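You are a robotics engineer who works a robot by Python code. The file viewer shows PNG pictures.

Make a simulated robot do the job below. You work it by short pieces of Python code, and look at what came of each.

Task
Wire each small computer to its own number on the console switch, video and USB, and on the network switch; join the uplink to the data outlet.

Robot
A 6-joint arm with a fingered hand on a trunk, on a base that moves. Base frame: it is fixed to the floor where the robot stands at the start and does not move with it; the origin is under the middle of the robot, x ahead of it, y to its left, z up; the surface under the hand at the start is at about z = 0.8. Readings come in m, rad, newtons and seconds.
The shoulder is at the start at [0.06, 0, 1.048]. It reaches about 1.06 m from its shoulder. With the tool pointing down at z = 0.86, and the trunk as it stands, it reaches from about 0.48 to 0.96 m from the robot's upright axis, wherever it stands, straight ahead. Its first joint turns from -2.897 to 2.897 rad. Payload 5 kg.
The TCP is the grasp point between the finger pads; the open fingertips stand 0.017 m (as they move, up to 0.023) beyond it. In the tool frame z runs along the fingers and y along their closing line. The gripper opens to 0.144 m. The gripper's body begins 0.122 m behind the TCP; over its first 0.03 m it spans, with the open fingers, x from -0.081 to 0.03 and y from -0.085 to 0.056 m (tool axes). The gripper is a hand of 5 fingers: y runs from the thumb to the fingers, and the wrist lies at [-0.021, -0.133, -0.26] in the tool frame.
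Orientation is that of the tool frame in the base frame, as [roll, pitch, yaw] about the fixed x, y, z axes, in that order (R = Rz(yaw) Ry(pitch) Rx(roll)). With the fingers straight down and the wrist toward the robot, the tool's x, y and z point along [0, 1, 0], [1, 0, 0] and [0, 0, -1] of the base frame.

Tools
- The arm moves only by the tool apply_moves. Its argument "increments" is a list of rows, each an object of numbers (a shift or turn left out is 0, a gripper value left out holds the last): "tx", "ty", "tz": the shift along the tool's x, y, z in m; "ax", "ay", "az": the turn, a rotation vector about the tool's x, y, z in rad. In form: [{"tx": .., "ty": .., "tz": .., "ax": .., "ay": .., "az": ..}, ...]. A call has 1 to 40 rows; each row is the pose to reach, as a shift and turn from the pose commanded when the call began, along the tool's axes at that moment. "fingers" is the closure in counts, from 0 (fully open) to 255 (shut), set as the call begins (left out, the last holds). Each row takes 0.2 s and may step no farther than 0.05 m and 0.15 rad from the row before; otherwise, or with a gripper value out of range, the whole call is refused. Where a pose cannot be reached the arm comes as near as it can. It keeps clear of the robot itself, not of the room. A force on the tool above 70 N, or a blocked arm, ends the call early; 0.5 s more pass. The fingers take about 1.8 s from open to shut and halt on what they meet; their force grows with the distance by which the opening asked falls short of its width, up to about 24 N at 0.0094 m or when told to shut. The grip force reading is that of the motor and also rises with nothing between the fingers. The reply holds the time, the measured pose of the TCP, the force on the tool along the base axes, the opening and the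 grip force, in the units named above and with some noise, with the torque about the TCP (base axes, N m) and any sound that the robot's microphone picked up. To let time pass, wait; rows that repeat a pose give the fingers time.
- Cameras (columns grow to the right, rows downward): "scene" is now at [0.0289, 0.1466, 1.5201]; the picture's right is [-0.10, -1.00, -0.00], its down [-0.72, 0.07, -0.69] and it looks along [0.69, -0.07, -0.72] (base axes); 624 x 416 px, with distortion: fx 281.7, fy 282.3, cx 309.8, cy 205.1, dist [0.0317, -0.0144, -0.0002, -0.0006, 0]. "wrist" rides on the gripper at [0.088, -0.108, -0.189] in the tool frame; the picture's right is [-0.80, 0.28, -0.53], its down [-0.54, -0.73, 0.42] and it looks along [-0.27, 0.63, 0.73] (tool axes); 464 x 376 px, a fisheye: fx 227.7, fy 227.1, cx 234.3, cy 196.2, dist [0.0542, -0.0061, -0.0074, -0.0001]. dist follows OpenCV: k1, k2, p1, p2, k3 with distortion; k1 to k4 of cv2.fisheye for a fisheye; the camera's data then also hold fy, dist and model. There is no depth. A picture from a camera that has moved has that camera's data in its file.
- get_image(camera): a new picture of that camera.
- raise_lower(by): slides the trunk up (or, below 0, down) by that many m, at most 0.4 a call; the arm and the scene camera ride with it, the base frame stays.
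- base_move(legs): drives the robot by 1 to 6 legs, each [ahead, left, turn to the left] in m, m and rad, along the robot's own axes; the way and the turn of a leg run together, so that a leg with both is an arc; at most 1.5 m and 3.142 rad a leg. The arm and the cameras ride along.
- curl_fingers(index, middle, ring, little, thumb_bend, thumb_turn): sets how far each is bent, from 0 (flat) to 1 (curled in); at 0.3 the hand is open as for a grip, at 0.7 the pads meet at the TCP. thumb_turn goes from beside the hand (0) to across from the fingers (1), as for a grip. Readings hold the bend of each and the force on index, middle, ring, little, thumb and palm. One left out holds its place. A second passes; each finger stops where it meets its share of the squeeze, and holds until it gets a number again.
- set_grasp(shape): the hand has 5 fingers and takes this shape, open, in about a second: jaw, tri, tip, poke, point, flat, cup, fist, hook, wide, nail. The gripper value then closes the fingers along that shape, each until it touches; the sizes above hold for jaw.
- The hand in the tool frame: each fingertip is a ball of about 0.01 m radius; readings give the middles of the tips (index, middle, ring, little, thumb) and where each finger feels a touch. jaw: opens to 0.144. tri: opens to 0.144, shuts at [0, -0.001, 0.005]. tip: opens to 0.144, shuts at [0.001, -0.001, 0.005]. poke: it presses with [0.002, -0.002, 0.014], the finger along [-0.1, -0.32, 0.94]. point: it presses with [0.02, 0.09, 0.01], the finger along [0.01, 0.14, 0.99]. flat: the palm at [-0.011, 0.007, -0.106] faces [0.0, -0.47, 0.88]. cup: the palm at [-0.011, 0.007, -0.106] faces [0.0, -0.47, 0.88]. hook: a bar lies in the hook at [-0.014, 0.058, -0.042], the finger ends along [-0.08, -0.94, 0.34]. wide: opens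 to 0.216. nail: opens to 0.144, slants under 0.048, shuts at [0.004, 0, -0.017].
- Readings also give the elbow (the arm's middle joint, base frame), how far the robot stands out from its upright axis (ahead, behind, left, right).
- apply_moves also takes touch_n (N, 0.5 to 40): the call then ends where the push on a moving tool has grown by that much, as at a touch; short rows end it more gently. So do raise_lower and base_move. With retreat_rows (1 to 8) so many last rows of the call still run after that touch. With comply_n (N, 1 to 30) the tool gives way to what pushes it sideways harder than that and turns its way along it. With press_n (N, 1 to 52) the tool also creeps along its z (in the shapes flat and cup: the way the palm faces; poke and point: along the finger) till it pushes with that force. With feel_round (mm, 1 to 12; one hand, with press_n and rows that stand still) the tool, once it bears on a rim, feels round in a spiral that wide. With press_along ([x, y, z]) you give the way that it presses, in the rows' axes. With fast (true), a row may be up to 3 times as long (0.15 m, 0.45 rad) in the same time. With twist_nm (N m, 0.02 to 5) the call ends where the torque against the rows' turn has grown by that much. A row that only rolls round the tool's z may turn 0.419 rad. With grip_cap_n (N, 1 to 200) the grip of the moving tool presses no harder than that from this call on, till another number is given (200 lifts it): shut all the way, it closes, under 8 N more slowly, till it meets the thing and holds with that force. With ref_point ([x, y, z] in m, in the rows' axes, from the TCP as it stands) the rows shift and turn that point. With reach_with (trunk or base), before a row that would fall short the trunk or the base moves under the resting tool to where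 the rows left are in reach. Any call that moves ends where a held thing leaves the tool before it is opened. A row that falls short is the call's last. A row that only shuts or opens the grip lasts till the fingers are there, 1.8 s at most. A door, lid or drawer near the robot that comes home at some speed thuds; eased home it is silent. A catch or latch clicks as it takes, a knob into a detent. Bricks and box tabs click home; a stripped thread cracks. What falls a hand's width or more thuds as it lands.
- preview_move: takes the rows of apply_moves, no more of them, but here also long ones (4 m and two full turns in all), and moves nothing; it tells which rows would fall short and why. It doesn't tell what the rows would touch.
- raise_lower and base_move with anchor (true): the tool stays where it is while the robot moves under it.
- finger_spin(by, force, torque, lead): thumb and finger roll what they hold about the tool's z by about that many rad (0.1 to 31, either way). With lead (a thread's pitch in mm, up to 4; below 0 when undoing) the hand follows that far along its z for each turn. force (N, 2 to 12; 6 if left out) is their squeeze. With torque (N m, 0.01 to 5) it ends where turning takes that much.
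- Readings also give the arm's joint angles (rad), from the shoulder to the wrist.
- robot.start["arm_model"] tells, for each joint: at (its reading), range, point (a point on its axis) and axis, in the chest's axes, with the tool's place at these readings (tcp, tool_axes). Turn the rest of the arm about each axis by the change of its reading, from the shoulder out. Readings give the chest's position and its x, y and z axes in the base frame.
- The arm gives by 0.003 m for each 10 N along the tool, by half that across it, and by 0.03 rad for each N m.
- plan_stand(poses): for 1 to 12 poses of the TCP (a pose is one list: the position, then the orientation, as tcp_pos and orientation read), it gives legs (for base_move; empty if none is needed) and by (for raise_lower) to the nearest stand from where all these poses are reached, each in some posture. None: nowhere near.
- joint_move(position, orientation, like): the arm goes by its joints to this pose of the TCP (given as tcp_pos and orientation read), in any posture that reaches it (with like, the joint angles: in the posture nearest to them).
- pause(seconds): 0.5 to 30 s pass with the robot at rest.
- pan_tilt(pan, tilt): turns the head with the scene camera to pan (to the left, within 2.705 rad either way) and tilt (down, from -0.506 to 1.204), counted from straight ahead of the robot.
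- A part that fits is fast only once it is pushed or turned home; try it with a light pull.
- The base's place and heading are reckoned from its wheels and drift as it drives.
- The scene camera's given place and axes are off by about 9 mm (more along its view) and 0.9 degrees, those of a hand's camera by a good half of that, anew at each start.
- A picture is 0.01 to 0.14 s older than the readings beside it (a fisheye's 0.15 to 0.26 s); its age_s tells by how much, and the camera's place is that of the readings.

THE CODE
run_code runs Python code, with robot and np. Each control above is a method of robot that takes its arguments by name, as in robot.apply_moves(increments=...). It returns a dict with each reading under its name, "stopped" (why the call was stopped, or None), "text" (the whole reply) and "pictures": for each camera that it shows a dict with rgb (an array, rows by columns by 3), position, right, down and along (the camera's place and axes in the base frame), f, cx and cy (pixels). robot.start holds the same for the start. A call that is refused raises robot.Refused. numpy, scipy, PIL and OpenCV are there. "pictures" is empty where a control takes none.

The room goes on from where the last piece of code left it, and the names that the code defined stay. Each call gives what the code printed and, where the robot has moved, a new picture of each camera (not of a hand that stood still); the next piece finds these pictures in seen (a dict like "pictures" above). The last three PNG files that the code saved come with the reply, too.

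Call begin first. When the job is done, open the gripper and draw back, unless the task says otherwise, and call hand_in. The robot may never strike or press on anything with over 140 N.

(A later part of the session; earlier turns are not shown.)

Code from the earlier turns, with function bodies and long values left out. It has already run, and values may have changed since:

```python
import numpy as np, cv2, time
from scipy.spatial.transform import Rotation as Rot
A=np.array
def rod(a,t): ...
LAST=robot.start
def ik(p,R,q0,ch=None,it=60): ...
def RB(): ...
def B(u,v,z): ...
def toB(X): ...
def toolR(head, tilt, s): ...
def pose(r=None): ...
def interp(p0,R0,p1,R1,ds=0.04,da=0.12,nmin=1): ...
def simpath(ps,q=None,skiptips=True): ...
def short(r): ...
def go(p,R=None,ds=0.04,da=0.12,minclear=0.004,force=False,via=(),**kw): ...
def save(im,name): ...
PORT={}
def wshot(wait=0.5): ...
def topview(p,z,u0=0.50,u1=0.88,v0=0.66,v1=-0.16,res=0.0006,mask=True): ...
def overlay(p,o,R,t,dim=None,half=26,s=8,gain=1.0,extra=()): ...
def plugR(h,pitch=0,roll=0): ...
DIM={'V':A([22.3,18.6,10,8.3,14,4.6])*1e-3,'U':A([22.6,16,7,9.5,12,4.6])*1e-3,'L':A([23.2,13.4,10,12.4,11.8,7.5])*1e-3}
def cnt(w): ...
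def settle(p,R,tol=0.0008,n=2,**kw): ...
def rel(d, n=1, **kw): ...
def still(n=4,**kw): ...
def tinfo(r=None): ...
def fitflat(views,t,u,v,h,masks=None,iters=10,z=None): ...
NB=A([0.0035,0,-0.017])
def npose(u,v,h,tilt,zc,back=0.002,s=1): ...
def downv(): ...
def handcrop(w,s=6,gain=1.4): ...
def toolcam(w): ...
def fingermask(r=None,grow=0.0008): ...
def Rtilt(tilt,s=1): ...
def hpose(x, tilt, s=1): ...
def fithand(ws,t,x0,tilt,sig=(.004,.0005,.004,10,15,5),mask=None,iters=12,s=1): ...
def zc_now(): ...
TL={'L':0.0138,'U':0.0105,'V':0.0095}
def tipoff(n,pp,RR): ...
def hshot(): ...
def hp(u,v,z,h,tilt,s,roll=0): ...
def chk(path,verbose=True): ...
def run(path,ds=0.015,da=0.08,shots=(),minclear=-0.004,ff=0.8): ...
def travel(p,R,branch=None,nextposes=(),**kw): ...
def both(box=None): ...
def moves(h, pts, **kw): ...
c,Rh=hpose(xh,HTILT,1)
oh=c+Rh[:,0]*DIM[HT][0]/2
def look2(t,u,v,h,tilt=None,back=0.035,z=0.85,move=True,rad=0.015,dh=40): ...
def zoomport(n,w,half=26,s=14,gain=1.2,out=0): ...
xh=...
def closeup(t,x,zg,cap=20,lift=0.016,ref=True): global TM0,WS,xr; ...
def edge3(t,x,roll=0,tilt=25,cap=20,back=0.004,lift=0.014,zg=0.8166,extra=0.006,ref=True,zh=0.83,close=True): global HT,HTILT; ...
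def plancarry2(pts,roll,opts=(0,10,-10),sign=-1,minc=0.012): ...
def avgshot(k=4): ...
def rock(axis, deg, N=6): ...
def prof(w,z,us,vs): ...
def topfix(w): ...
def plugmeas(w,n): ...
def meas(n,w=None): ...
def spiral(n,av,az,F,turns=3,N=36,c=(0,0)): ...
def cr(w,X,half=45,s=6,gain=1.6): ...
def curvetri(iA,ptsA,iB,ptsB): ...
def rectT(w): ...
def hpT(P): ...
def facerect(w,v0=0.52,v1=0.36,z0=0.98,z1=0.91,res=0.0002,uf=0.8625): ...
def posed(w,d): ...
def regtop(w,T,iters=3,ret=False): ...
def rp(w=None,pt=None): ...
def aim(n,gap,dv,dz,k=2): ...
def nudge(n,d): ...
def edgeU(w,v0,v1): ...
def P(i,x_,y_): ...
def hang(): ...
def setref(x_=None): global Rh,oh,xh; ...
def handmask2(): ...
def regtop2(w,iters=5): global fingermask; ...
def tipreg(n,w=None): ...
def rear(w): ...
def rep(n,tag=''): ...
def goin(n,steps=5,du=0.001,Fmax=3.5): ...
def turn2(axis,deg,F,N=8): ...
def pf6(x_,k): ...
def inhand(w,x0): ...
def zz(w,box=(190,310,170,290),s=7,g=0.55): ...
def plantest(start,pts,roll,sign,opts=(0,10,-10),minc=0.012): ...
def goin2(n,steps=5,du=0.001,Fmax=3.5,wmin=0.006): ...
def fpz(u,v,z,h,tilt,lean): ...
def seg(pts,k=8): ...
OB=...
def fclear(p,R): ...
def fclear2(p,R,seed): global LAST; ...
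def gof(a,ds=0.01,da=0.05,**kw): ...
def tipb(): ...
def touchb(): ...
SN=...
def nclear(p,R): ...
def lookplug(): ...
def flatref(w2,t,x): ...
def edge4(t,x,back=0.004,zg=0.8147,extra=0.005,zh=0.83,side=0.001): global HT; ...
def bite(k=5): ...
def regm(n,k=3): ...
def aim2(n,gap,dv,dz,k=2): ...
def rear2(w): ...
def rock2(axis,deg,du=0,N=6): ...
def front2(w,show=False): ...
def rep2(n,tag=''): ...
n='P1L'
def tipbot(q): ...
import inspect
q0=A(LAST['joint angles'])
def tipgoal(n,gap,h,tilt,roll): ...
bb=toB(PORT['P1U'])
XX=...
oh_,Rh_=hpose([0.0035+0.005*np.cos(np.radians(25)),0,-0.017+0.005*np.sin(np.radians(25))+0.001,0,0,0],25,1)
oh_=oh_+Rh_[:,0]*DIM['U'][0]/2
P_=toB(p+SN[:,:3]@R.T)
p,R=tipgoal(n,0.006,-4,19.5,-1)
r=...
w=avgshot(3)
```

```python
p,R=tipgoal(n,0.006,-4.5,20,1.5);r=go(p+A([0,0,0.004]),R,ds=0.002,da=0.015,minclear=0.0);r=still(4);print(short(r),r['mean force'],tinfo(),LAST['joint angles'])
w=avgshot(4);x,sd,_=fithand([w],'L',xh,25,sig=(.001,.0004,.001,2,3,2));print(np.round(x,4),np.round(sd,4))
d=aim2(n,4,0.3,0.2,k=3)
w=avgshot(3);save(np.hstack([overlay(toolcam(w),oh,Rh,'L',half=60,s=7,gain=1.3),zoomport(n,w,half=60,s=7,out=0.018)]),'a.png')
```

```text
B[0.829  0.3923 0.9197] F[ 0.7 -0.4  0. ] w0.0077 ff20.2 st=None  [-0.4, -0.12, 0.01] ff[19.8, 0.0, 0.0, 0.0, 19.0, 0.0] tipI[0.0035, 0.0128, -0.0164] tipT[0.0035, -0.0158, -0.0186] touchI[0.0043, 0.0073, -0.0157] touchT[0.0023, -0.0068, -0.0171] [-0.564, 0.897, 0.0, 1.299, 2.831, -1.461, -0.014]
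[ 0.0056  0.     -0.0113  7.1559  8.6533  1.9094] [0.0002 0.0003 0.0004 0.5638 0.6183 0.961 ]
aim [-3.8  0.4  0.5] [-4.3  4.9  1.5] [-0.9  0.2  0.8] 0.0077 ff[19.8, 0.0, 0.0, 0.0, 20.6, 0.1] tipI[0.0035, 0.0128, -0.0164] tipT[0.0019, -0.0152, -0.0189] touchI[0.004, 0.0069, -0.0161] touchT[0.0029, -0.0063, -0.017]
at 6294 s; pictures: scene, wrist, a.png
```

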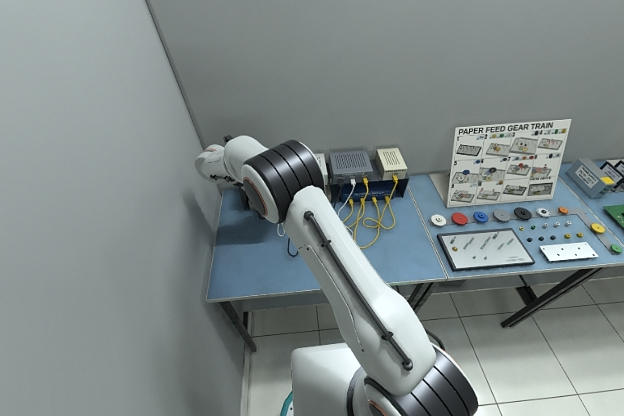

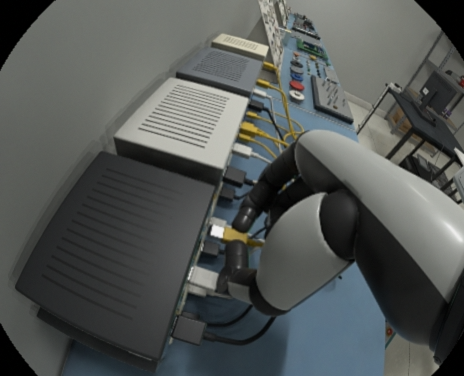

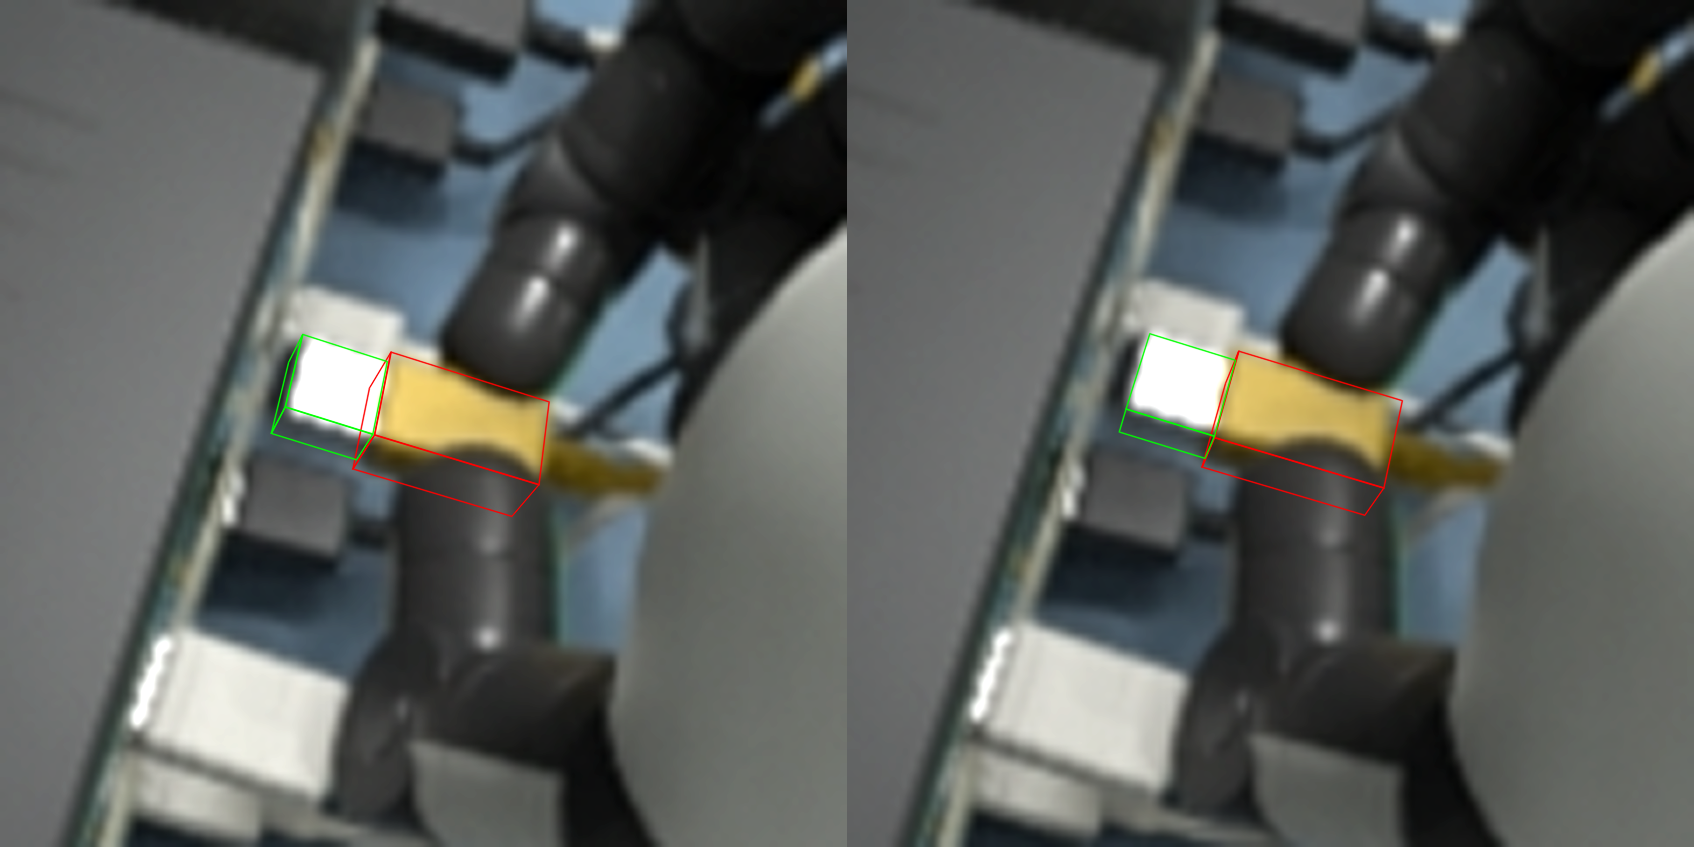

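```python
r=rel([-0.006,0,0.006],n=3);r=rel([-0.010,0,0.014],n=4);r=still(3);print(short(r),tinfo())
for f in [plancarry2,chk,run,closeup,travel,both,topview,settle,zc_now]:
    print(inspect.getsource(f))
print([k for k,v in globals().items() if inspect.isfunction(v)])
```

```text
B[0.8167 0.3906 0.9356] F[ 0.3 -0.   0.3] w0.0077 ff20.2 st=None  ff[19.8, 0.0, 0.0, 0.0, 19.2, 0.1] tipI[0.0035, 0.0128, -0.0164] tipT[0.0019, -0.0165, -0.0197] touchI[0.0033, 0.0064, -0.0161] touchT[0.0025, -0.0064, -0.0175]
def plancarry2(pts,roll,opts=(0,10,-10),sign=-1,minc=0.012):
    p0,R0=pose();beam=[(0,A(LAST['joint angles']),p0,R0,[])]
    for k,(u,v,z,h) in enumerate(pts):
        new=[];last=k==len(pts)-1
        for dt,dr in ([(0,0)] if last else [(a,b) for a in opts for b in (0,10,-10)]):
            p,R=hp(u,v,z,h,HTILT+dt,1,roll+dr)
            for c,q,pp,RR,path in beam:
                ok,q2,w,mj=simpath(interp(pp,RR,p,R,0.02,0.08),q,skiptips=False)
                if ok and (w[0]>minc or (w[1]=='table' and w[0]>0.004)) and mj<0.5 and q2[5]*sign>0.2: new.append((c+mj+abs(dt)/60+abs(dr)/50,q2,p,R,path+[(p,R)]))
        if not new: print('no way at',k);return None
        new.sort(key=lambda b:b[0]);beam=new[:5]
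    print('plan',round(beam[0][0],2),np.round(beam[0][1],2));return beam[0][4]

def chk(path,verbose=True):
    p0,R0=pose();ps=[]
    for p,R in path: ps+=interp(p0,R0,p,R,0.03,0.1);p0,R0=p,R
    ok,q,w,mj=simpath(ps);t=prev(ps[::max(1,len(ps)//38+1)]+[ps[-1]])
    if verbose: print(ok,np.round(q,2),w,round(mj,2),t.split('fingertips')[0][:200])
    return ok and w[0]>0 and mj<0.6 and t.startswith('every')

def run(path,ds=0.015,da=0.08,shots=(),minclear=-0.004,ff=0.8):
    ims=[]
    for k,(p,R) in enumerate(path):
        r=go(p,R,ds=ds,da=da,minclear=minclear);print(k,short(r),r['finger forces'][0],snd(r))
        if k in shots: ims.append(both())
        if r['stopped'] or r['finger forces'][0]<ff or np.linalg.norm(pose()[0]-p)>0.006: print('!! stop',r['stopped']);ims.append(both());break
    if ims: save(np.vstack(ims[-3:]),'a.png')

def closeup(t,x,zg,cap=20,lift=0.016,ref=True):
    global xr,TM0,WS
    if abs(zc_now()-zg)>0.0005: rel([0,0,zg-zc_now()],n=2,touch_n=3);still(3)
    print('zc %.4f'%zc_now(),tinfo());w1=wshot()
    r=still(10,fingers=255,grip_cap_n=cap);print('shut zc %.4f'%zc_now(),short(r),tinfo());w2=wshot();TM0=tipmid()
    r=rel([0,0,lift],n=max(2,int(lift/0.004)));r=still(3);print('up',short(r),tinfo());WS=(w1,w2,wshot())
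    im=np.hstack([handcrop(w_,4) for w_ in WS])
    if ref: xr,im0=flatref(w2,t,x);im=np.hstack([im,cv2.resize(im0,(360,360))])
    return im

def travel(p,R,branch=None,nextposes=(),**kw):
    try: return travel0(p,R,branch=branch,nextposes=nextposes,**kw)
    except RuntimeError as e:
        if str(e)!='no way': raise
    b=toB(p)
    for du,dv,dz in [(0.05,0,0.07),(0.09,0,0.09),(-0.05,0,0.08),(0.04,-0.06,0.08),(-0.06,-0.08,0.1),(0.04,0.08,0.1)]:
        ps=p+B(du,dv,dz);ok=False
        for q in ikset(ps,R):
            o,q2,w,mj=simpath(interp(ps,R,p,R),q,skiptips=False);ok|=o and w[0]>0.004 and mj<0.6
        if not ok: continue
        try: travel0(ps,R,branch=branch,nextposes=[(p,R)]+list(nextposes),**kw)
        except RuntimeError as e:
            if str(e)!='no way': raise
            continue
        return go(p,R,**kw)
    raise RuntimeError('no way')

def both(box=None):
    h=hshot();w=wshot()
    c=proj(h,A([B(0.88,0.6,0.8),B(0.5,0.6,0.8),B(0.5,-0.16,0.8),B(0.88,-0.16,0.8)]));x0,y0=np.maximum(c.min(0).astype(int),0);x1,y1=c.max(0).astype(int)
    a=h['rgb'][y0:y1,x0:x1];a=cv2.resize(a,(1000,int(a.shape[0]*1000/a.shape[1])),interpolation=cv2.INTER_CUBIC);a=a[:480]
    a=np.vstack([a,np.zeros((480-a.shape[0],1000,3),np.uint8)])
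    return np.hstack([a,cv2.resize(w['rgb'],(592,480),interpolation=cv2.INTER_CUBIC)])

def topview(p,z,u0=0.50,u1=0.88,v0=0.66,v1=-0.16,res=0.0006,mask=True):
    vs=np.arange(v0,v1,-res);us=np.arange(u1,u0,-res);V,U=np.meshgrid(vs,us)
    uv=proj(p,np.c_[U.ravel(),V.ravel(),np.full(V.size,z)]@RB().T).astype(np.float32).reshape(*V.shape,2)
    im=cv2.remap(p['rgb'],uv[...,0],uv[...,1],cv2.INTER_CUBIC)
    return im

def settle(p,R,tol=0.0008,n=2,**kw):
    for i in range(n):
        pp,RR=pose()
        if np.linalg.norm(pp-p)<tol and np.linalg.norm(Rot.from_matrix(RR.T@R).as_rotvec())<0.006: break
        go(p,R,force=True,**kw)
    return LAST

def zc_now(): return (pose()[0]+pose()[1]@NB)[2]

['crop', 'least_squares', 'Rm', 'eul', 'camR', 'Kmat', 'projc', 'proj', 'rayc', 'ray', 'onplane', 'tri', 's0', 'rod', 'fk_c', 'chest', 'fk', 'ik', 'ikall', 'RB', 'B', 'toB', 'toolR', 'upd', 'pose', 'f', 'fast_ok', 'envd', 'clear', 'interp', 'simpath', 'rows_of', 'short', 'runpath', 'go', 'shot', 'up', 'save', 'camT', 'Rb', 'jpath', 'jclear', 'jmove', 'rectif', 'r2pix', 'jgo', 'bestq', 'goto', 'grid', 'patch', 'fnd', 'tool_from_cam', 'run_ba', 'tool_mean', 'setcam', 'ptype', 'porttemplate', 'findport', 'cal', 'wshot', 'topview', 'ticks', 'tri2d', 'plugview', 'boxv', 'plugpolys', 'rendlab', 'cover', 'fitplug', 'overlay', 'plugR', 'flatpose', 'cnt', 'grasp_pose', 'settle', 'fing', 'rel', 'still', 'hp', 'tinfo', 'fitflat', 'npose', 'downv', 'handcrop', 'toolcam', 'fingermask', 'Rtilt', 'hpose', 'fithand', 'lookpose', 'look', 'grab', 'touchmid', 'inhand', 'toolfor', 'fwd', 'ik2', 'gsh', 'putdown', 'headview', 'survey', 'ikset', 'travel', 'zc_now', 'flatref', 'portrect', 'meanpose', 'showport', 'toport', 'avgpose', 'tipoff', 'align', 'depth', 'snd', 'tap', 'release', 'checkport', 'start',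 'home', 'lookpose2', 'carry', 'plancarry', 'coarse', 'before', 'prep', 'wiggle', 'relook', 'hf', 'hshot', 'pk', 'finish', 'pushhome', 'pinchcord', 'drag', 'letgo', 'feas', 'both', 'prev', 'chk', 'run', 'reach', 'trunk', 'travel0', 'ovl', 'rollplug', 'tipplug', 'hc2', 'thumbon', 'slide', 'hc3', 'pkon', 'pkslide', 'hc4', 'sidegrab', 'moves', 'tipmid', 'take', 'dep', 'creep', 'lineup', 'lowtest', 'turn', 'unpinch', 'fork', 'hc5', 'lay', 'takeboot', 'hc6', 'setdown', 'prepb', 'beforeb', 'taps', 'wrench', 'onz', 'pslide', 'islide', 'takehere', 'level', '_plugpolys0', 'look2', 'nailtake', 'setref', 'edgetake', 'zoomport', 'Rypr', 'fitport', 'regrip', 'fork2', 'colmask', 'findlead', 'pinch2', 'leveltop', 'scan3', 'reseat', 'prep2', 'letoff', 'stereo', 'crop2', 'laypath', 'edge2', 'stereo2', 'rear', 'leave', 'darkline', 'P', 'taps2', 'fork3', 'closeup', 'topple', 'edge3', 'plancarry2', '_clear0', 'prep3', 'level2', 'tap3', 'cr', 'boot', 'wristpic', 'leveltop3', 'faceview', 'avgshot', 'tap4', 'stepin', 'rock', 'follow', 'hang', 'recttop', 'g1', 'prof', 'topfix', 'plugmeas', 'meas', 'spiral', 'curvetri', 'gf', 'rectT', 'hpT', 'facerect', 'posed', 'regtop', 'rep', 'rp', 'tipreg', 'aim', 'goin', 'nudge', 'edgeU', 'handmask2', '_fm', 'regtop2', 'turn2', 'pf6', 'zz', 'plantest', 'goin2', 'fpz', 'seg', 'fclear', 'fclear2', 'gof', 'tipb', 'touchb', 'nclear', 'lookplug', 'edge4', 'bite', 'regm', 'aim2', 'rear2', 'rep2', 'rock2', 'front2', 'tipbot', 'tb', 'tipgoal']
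at 6298 s; pictures: scene, wrist
```

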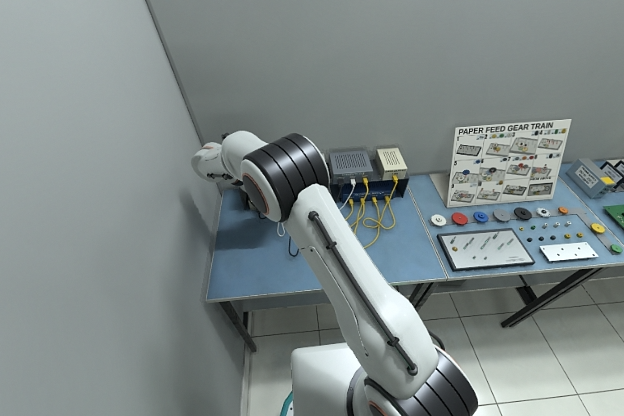

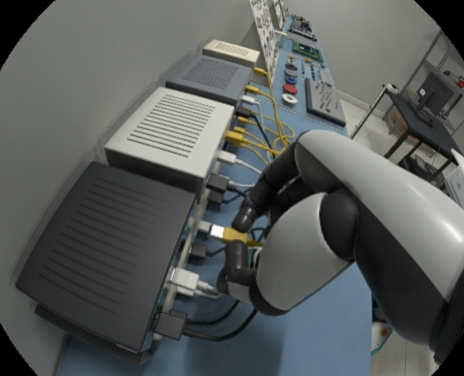

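```python
def desc(p,R):
    X=toB(p+R@NB);Rb_=RB().T@R;y=Rb_[:,1];h=np.degrees(np.arctan2(y[0],-y[1]));return np.round(X,3),round(h),np.round(Rb_[:,2],2)
for k in [k for k,v in globals().items() if isinstance(v,list) and len(v)>0 and isinstance(v[0],tuple) and len(v[0])==2 and isinstance(v[0][1],np.ndarray) and v[0][1].shape==(3,3)]:
    print(k)
    for p,R in globals()[k][:12]: print('  ',desc(p,R))
print(x, {k:np.round(toB(v),3) for k,v in PORT.items()})
```

```text
nxt
   (array([0.62 , 0.152, 0.86 ]), 80, array([-0.03, -0.17, -0.98]))
   (array([0.699, 0.052, 0.86 ]), 120, array([ 0.09, -0.15, -0.98]))
   (array([0.778, 0.001, 0.86 ]), 150, array([ 0.15, -0.09, -0.98]))
path
   (array([0.79 , 0.41 , 0.985]), 35, array([ 0.55,  0.38, -0.74]))
   (array([0.795, 0.395, 0.985]), 15, array([ 0.53,  0.14, -0.84]))
   (array([0.81 , 0.395, 0.988]), 2, array([ 0.44,  0.02, -0.9 ]))
   (array([0.839, 0.398, 0.986]), 0, array([ 0.42, -0.  , -0.91]))
nx
   (array([0.7  , 0.125, 0.87 ]), -125, array([-0.01, -0.01, -1.  ]))
   (array([0.68, 0.13, 0.87]), -90, array([ 0.  , -0.14, -0.99]))
   (array([0.68, 0.12, 0.86]), -25, array([ 0.23, -0.11, -0.97]))
[ 0.0056  0.     -0.0113  7.1559  8.6533  1.9094] {'P1V': array([0.863, 0.482, 0.932]), 'P1U': array([0.862, 0.437, 0.932]), 'P1L': array([0.862, 0.392, 0.932]), 'P2V': array([0.862, 0.317, 0.932]), 'P2U': array([0.862, 0.272, 0.932]), 'P2L': array([0.863, 0.227, 0.932]), 'P3V': array([0.862, 0.152, 0.932]), 'P3U': array([0.862, 0.107, 0.932]), 'P3L': array([0.862, 0.062, 0.932]), 'K1V': array([0.862, 0.467, 0.82 ]), 'K1U': array([0.862, 0.423, 0.82 ]), 'K2V': array([0.862, 0.364, 0.82 ]), 'K2U': array([0.862, 0.32 , 0.82 ]), 'K3V': array([0.862, 0.262, 0.82 ]), 'K3U': array([0.863, 0.217, 0.82 ]), 'N1': array([0.862, 0.104, 0.82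 ]), 'N2': array([0.862, 0.058, 0.819]), 'N3': array([0.863, 0.012, 0.819]), 'NU': array([ 0.862, -0.04 ,  0.819]), 'OUT': array([ 0.862, -0.048,  0.932])}
at 6298 s; pictures: none, as the robot has not moved
```

```python
pts=[(0.795,0.39,0.975,12),(0.775,0.385,0.965,45),(0.73,0.37,0.94,85),(0.66,0.345,0.91,125),(0.60,0.315,0.88,160),(0.57,0.297,0.85,178)]
path=plancarry2(pts,0)
if path: 
    print(chk(path))
    for p,R in path: print(desc(p,R))
```

```text
plan 0.84 [ 0.03  0.79  0.    1.85 -2.02 -1.26  1.51]
True [ 0.03  0.79  0.    1.85 -2.02 -1.26  1.51] (0.05613703501213498, 'rack', 1) 0.43 would fall short: row 34, 35 (row 34: joint 3 at its end (1 is at the shoulder); short by 0.01 m and 4.817 rad; another posture of the arm reaches the last pose; with reach_with the robot looks for a 
False
(array([0.795, 0.39 , 0.975]), 12, array([ 0.41,  0.09, -0.91]))
(array([0.775, 0.385, 0.965]), 45, array([ 0.3 ,  0.3 , -0.91]))
(array([0.73, 0.37, 0.94]), 85, array([ 0.04,  0.42, -0.91]))
(array([0.66 , 0.345, 0.91 ]), 125, array([-0.24,  0.35, -0.91]))
(array([0.6  , 0.315, 0.88 ]), 160, array([-0.4 ,  0.14, -0.91]))
(array([0.57 , 0.297, 0.85 ]), 178, array([-0.42,  0.01, -0.91]))
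at 6301 s; pictures: scene, wrist
```

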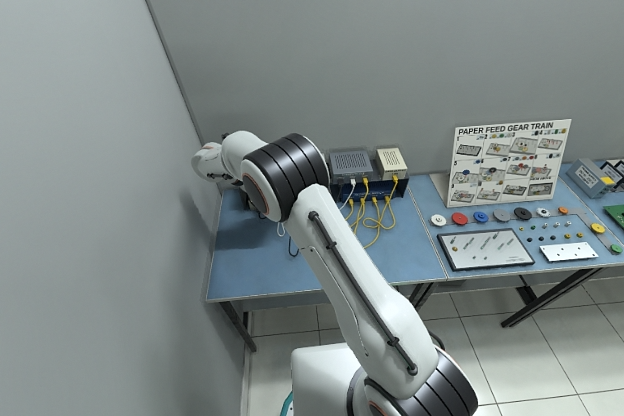

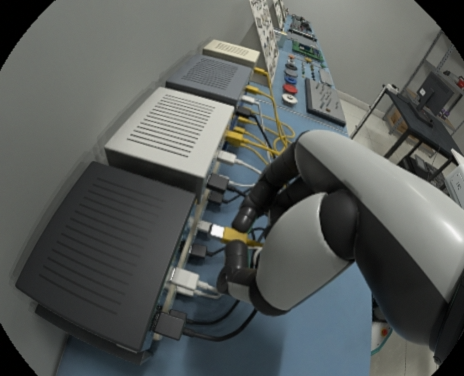

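```python
print(chk(path[:3]))
run(path[:3],ds=0.012,da=0.06,shots=(1,2))
print(chk(path[3:]),tinfo())
```

```text
True [-0.2   0.42  0.    2.21 -0.47 -0.32  1.12] (0.05613703501213498, 'rack', 1) 0.43 every row is in reach

True
0 B[0.7984 0.3915 0.9586] F[-0.4 -0.2  0.1] w0.0075 ff20.3 st=None  17.8 []
1 B[0.7792 0.3866 0.9481] F[-0.3 -0.6 -0.4] w0.0075 ff20.1 st=None  17.6 []
2 B[0.7298 0.3755 0.923 ] F[-0.1 -0.  -0.2] w0.0075 ff19.6 st=None  17.4 []
True [ 0.03  0.79  0.    1.85 -2.02 -1.26  1.51] (0.0673029604367438, 'table', 1) 0.26 every row is in reach

True ff[17.3, 0.0, 0.1, 0.1, 17.4, 0.0] tipI[0.0062, 0.0133, -0.0162] tipT[0.0033, -0.0162, -0.0179] touchI[0.005, 0.0073, -0.0165] touchT[0.0043, -0.0069, -0.0167]
at 6312 s; pictures: scene, wrist, a.png
```

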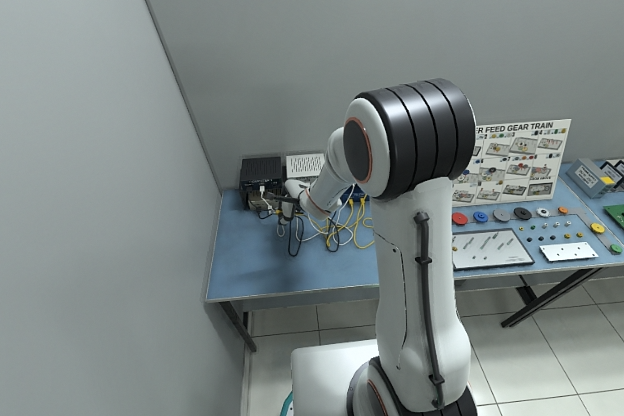

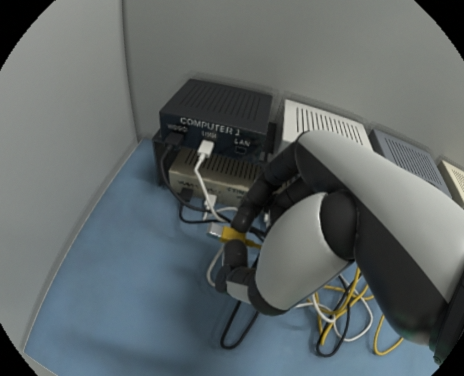

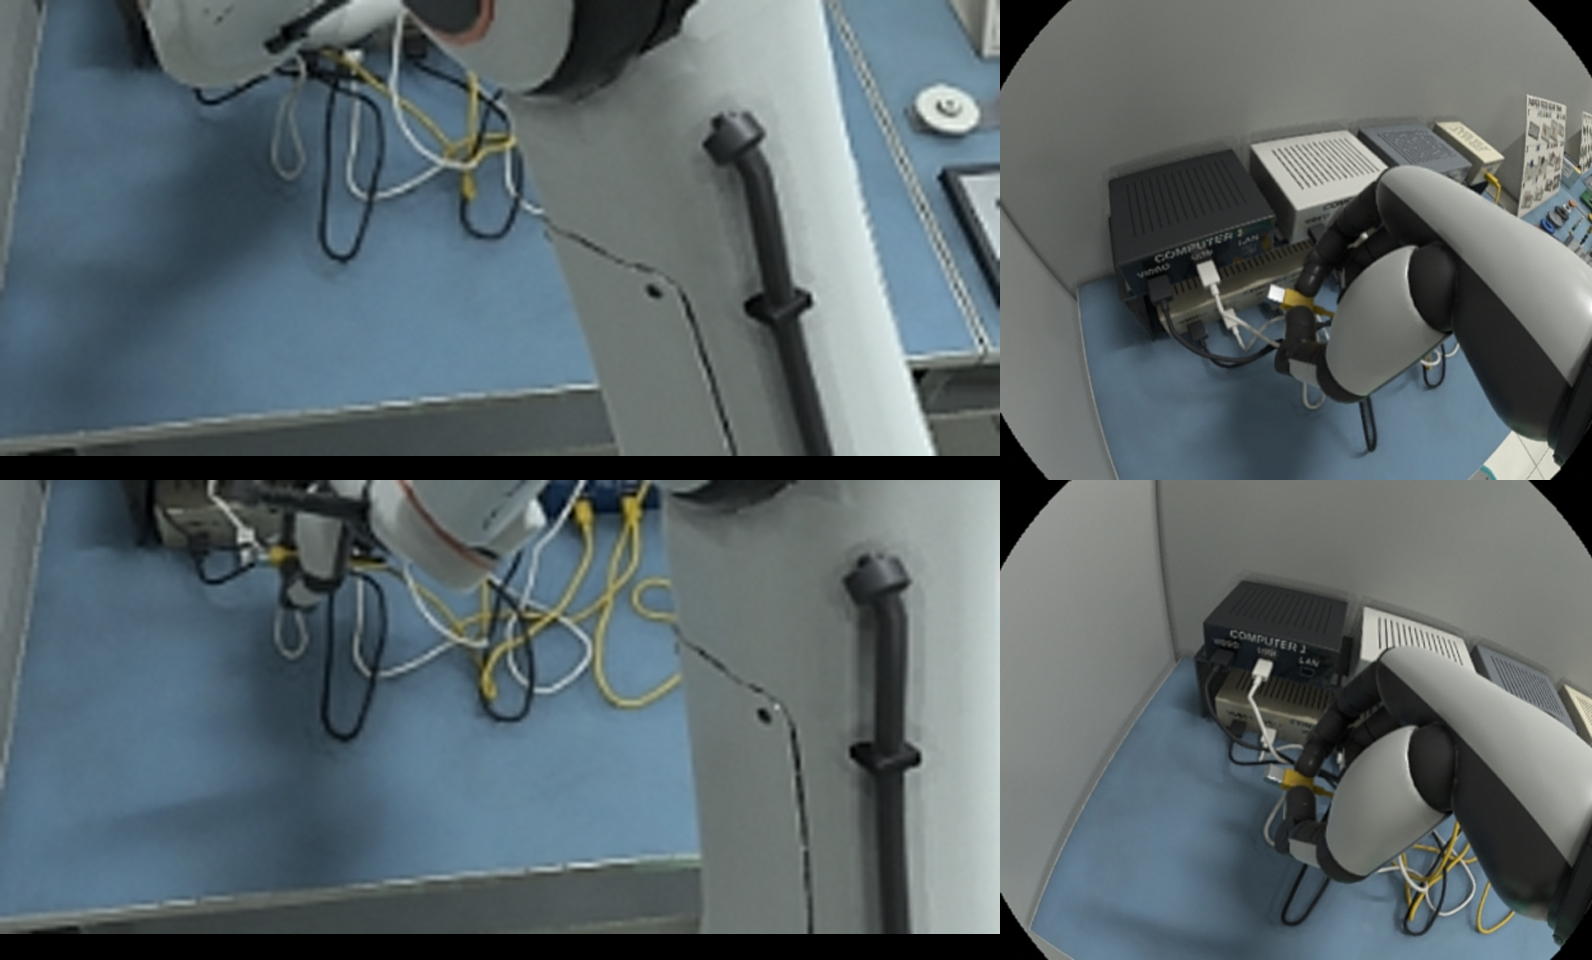

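```python
qq=A(LAST['joint angles'])
for (u_,v_) in [(0.57,0.39),(0.57,0.35)]:
  for h_ in (95,110,125,140):
    p0,R0=pose();p,R=hp(u_,v_,0.90,h_,25,1,0);p2,R2=hp(u_,v_,0.816,h_,25,1,0)
    ok,q,w_,mj=simpath(interp(p0,R0,p,R,0.02,0.08)+interp(p,R,p2,R2,0.01,0.08),qq);print(u_,v_,h_,ok,np.round(q,2),w_,round(mj,2))
save(np.hstack([topview(k_,0.803,0.50,0.88,0.64,0.0,res=0.0007) for k_ in (wshot(),hshot())]),'a.png')
```

```text
0.57 0.39 95 False [-0.28  0.34  0.    2.55 -0.24 -0.6   0.96] ('ikfail', 8, 18, [-0.3, 0.33, 0.0, 2.57, -0.22, -0.64, 0.94]) 0.04
0.57 0.39 110 True [-0.18  0.67  0.    2.41 -0.49 -0.83  0.93] (0.03330246588369903, 'table', 1) 0.06
0.57 0.39 125 True [-0.11  0.7   0.    2.3  -0.93 -0.8   1.06] (0.03330225761322649, 'table', 1) 0.14
0.57 0.39 140 True [-0.08  0.74  0.    2.16 -1.32 -0.84  1.23] (0.033302295153048854, 'table', 1) 0.17
0.57 0.35 95 False [-0.17  0.33  0.    2.53 -0.39 -0.59  1.02] ('ikfail', 7, 18, [-0.16, 0.32, 0.0, 2.57, -0.39, -0.63, 1.01]) 0.05
0.57 0.35 110 True [-0.05  0.67  0.    2.43 -0.61 -0.85  0.93] (0.033302450742142685, 'table', 1) 0.07
0.57 0.35 125 True [ 0.01  0.69  0.    2.31 -1.04 -0.82  1.07] (0.03330228043671981, 'table', 1) 0.16
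0.57 0.35 140 True [ 0.02  0.74  0.    2.17 -1.41 -0.87  1.23] (0.03330230609527698, 'table', 1) 0.19
at 6313 s; pictures: scene, wrist, a.png
```

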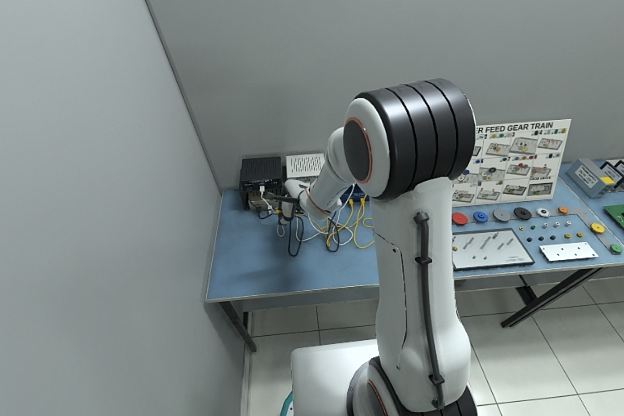

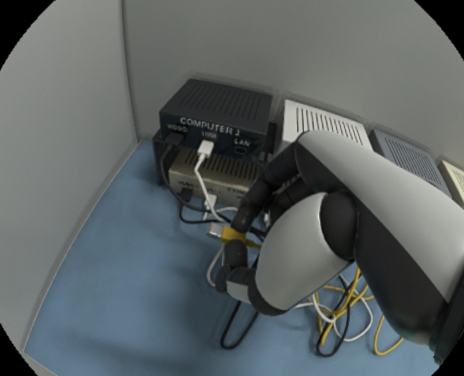

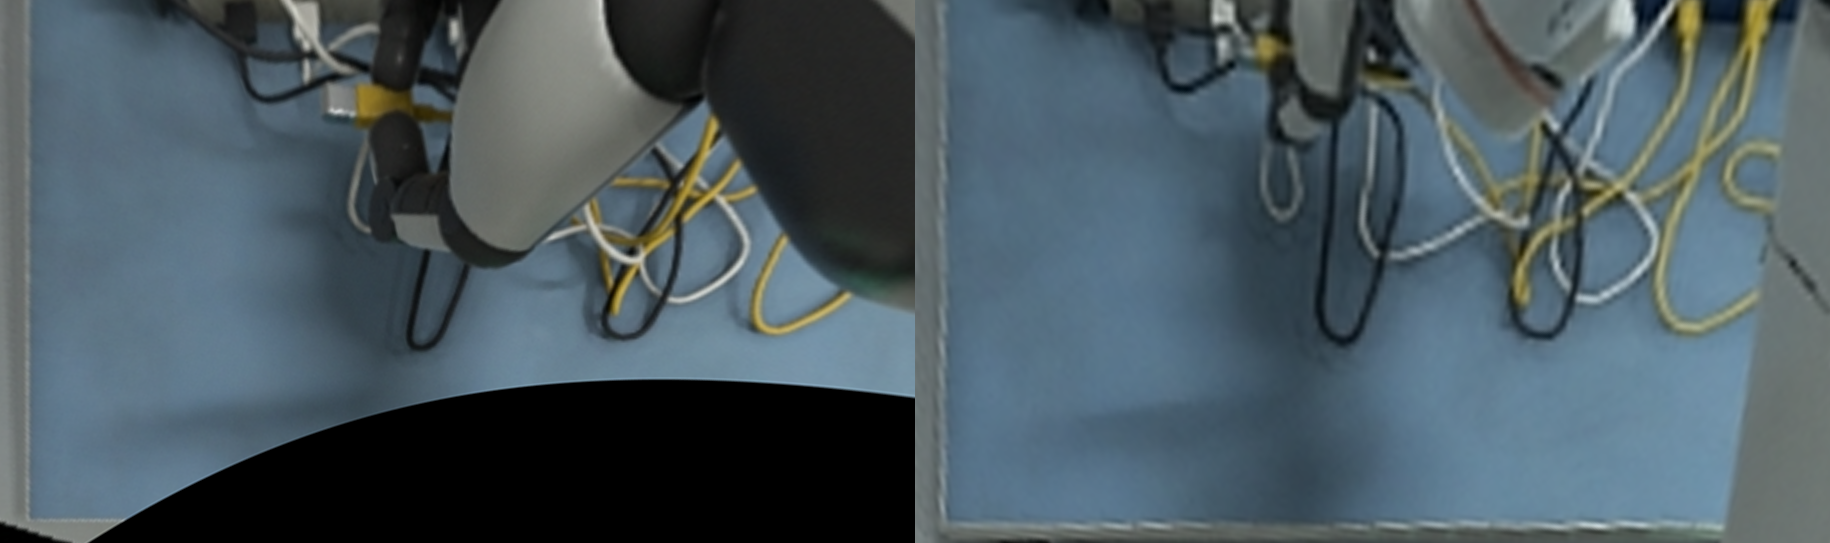

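```python
path=[hp(0.66,0.38,0.915,105,25,1,0),hp(0.59,0.39,0.88,118,25,1,0),hp(0.568,0.39,0.835,118,25,1,0)]
if chk(path):
    run(path,ds=0.012,da=0.06,shots=(2,))
    r=rel([0,0,0.812-zc_now()],n=8,touch_n=2);r=still(4);print('zc %.4f'%zc_now(),r['mean force'],tinfo(),r['width'])
    w=avgshot(2);save(np.hstack([handcrop(w,6),cv2.resize(w['rgb'],(666,540))]),'b.png')
```

```text
True [-0.13  0.62  0.    2.38 -0.77 -0.79  1.03] (0.052303123923259, 'table', 1) 0.16 every row is in reach

0 B[0.6588 0.3816 0.8982] F[-0.2  0.  -0.1] w0.0075 ff20.1 st=None  17.4 []
1 B[0.5878 0.3946 0.8647] F[ 0.3  0.2 -0.1] w0.0075 ff19.9 st=None  17.3 []
2 B[0.5661 0.3924 0.8185] F[ 0.2 -0.4  0.3] w0.0075 ff20.2 st=None  17.2 []
zc 0.8115 [0.02, -0.28, 0.37] ff[17.7, 0.0, 0.0, 0.1, 17.4, 0.1] tipI[0.0062, 0.0133, -0.0162] tipT[0.0042, -0.0157, -0.0182] touchI[0.0049, 0.0075, -0.0165] touchT[0.0047, -0.0066, -0.0166] 0.0072
at 6323 s; pictures: scene, wrist, a.png, b.png
```

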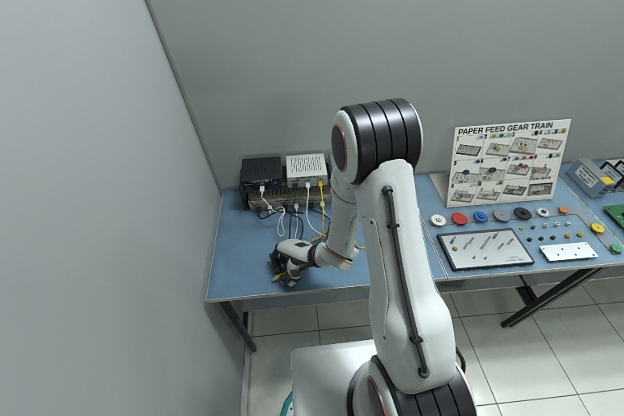

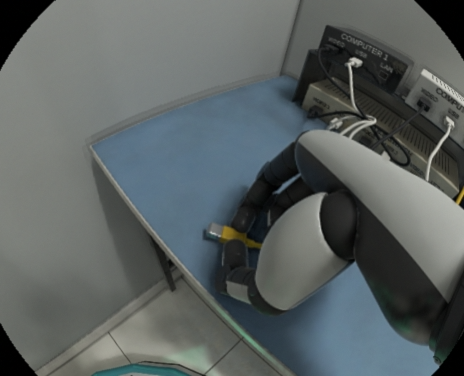

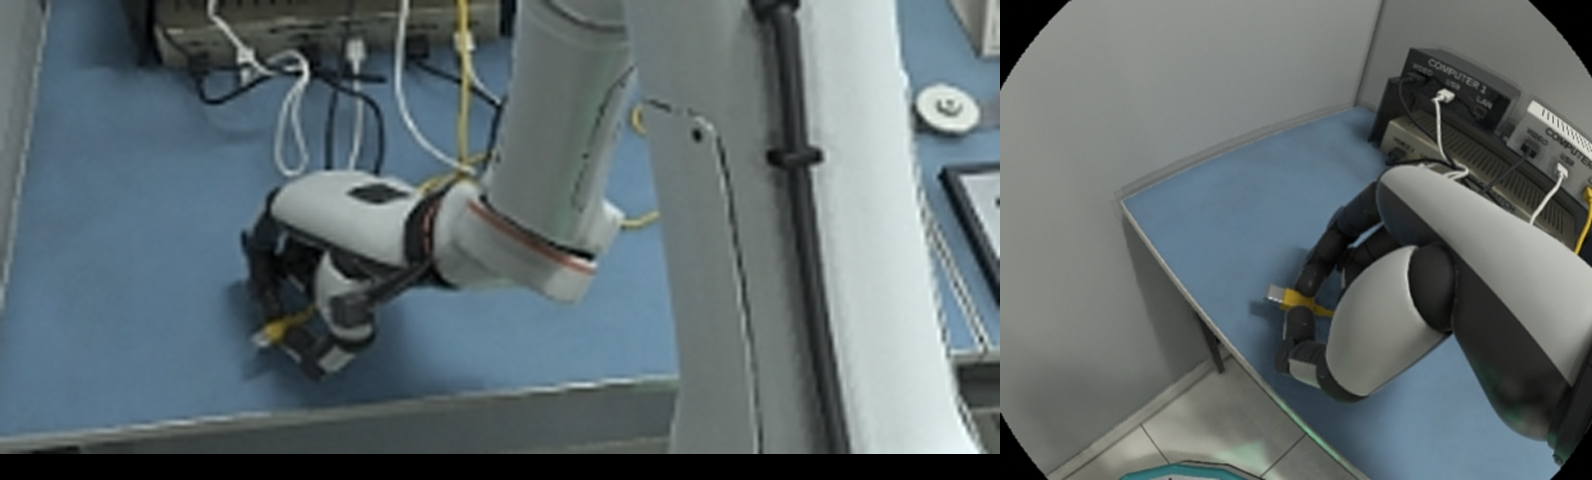

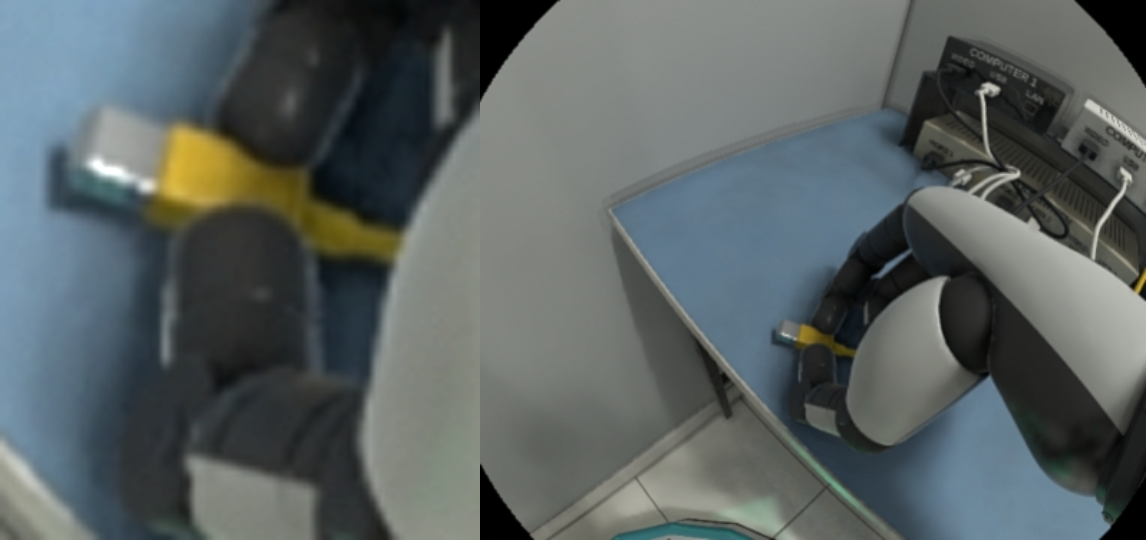

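```python
r=still(6,press_n=1.5,press_along=downv());print('zc %.4f'%zc_now(),r['mean force'],tinfo())
w0=wshot(0.3)
r=moves(0,[(0,0,0),(0,0,0.0005),(0,0,0.001),(0,0,0.002),(0,0,0.003),(0,0,0.004),(0,0,0.005)],fingers=cnt(0.0134+0.004),grip_cap_n=200);r=still(3);print('zc %.4f'%zc_now(),r['width'],r['mean force'],tinfo())
w=avgshot(2)
X=toB(pose()[0]+pose()[1]@NB);c0=(X[0]+0.003*np.cos(np.radians(122)),X[1]+0.003*np.sin(np.radians(122)),124)
x,(o,Rp)=fitflat([w],'L',*c0,masks=[fingermask()]);print(x,X)
save(np.hstack([handcrop(w0,6),handcrop(w,6),cv2.resize(overlay(w,o,Rp,'L',gain=1.3,half=40),(540,540))]),'a.png')
```

```text
zc 0.8112 [0.29, 0.39, 1.54] ff[18.5, 0.1, 0.1, 0.0, 19.6, 0.1] tipI[0.0062, 0.0133, -0.0162] tipT[0.0042, -0.0157, -0.0182] touchI[0.0054, 0.0063, -0.0157] touchT[0.0035, -0.0079, -0.0164]
zc 0.8157 0.0179 [-0.05, 0.3, 0.02] ff[0.0, 0.0, 0.1, 0.0, 0.0, 0.0] tipI[0.0039, 0.019, -0.0161] tipT[0.0035, -0.0204, -0.0171] touchINone touchTNone
[  0.5641   0.3919 115.248 ] [0.569  0.3909 0.8156]
at 6329 s; pictures: scene, wrist, a.png
```

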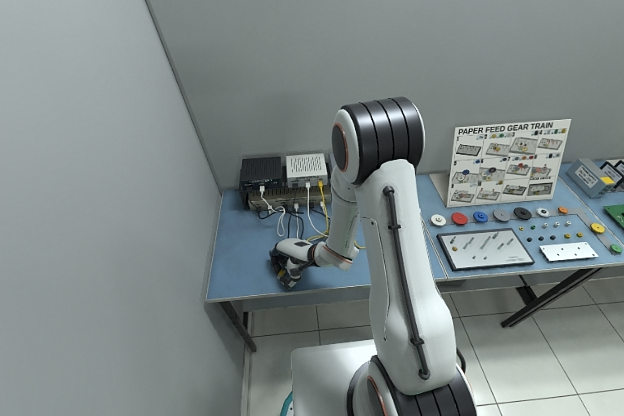

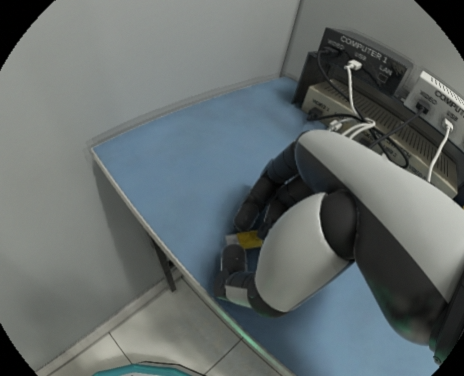

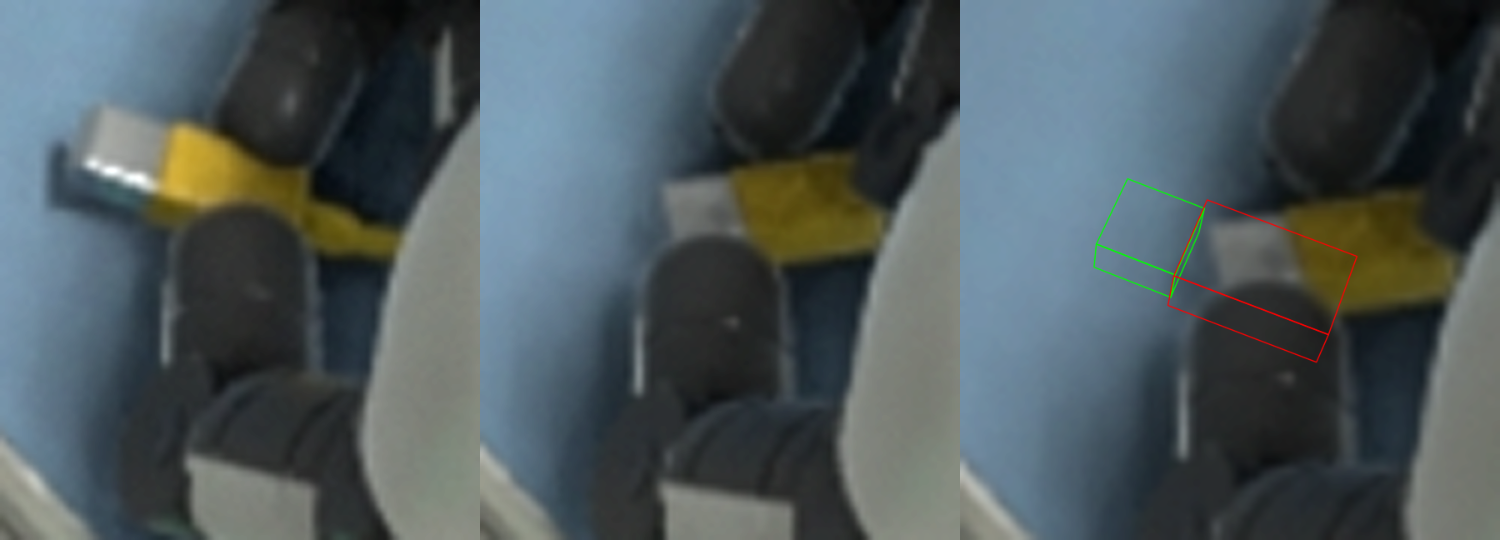

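```python
r=rel([0,0,0.03],n=5)
p,R=npose(0.578,0.373,145,25,0.85,back=0.03);r=go(p,R,ds=0.01,da=0.06,fingers=cnt(0.036));still(2)
x,im,w=look2('L',0.578,0.373,145,move=False,rad=0.02)
save(np.hstack([cv2.resize(im,(480,480)),both()]),'a.png') if False else save(np.hstack([cv2.resize(im,(540,540)),cv2.resize(w['rgb'],(666,540))]),'a.png')
save(both(),'b.png')
```

```text
plug [  0.5786   0.3846 146.8117] coarse [  0.577   0.384 149.   ] 0.62
at 6334 s; pictures: scene, wrist, a.png, b.png
```

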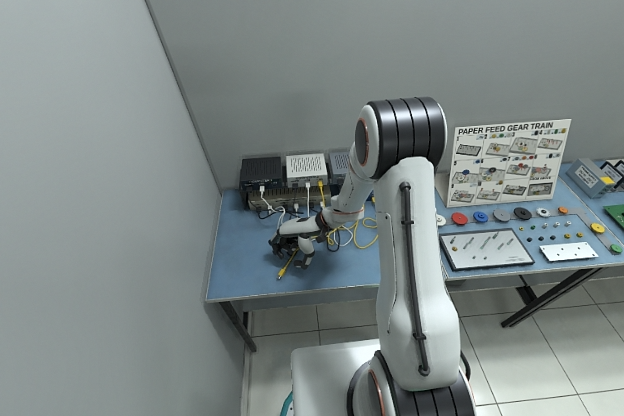

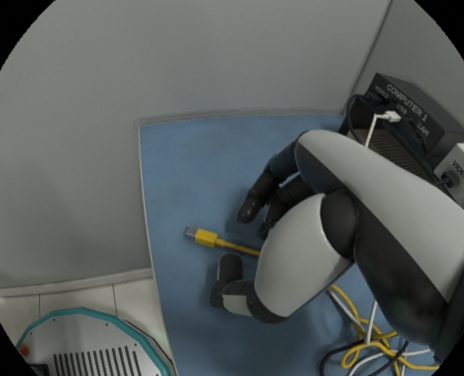

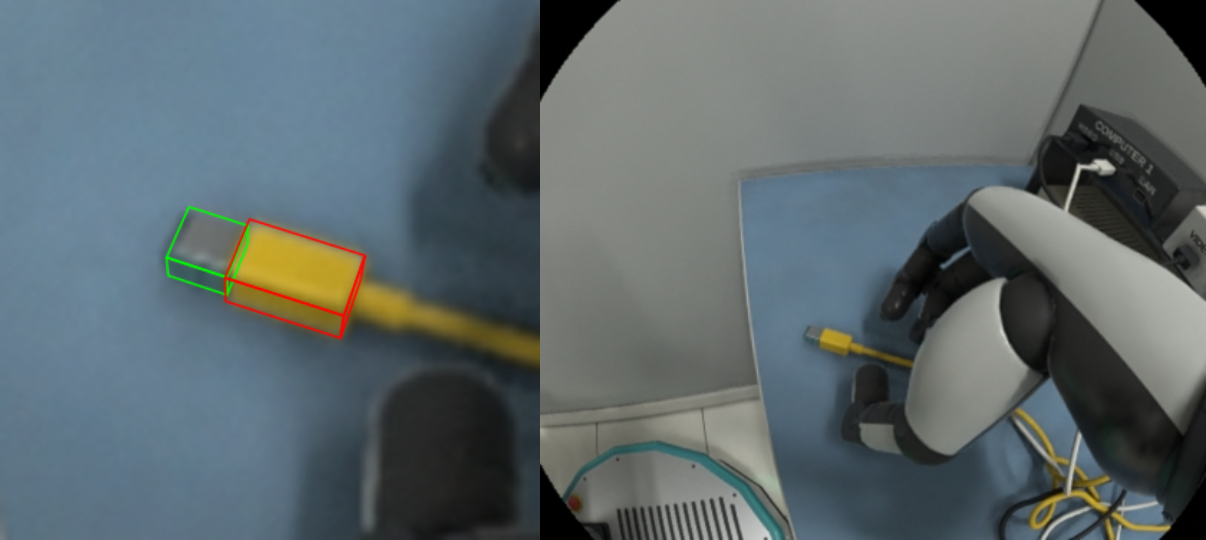

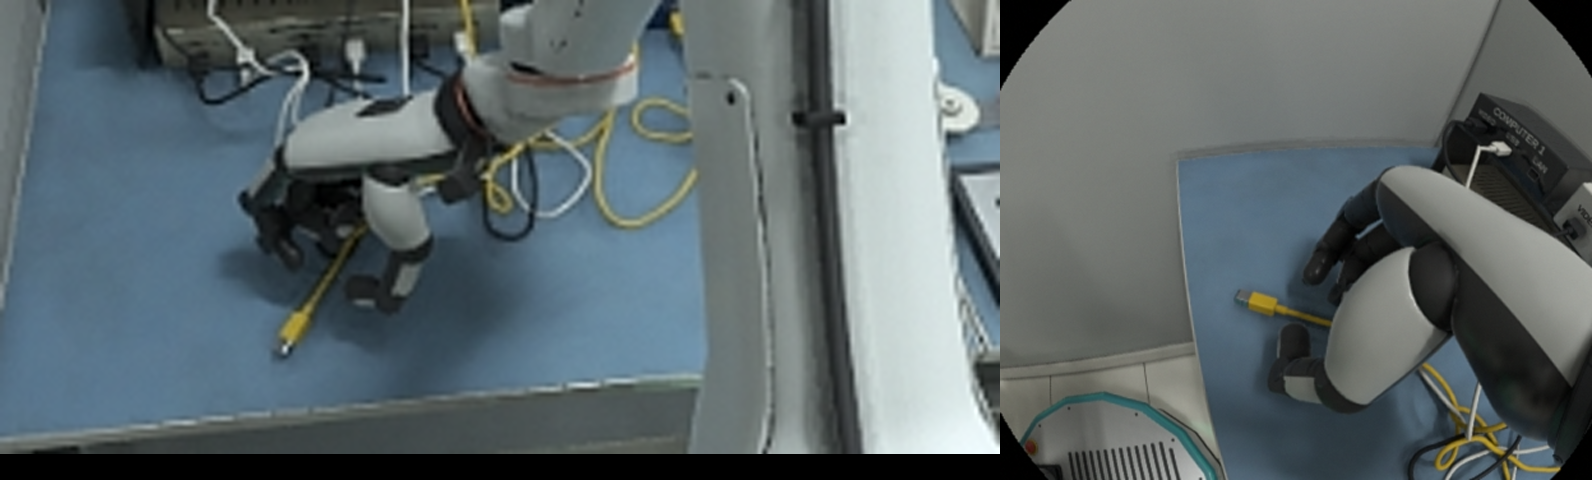

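```python
im=edge3('L',x,roll=0,tilt=25,back=0.0055,zg=0.8160,close=False)
w=avgshot(3);xr,im0=flatref(w,'L',x);print('in nominal axes (plug centre - NB)',np.round((xr[:3]-NB)@Rtilt(25,1)*1000,1),LAST['fingertips'])
save(np.hstack([handcrop(w,6),cv2.resize(im0,(540,540))]),'a.png')
```

```text
down zc 0.8167 0.0191 [0.05, 0.22, -0.1] ff[0.0, 0.0, 0.0, 0.0, 0.0, 0.0] tipI[0.0038, 0.0192, -0.0166] tipT[0.0032, -0.0208, -0.0172] touchINone touchTNone
not closed
flatref [ 0.005  -0.0002 -0.0053 -1.4793  0.0823  0.0064] [  0.5783   0.3853 145.498 ]
in nominal axes (plug centre - NB) [  6.3   0.2 -10. ] [[0.0038, 0.0192, -0.0166], [-0.0119, -0.0043, -0.0663], [-0.0351, -0.0102, -0.0786], [-0.052, -0.0121, -0.0873], [0.0032, -0.0208, -0.0172]]
at 6342 s; pictures: scene, wrist, a.png
```

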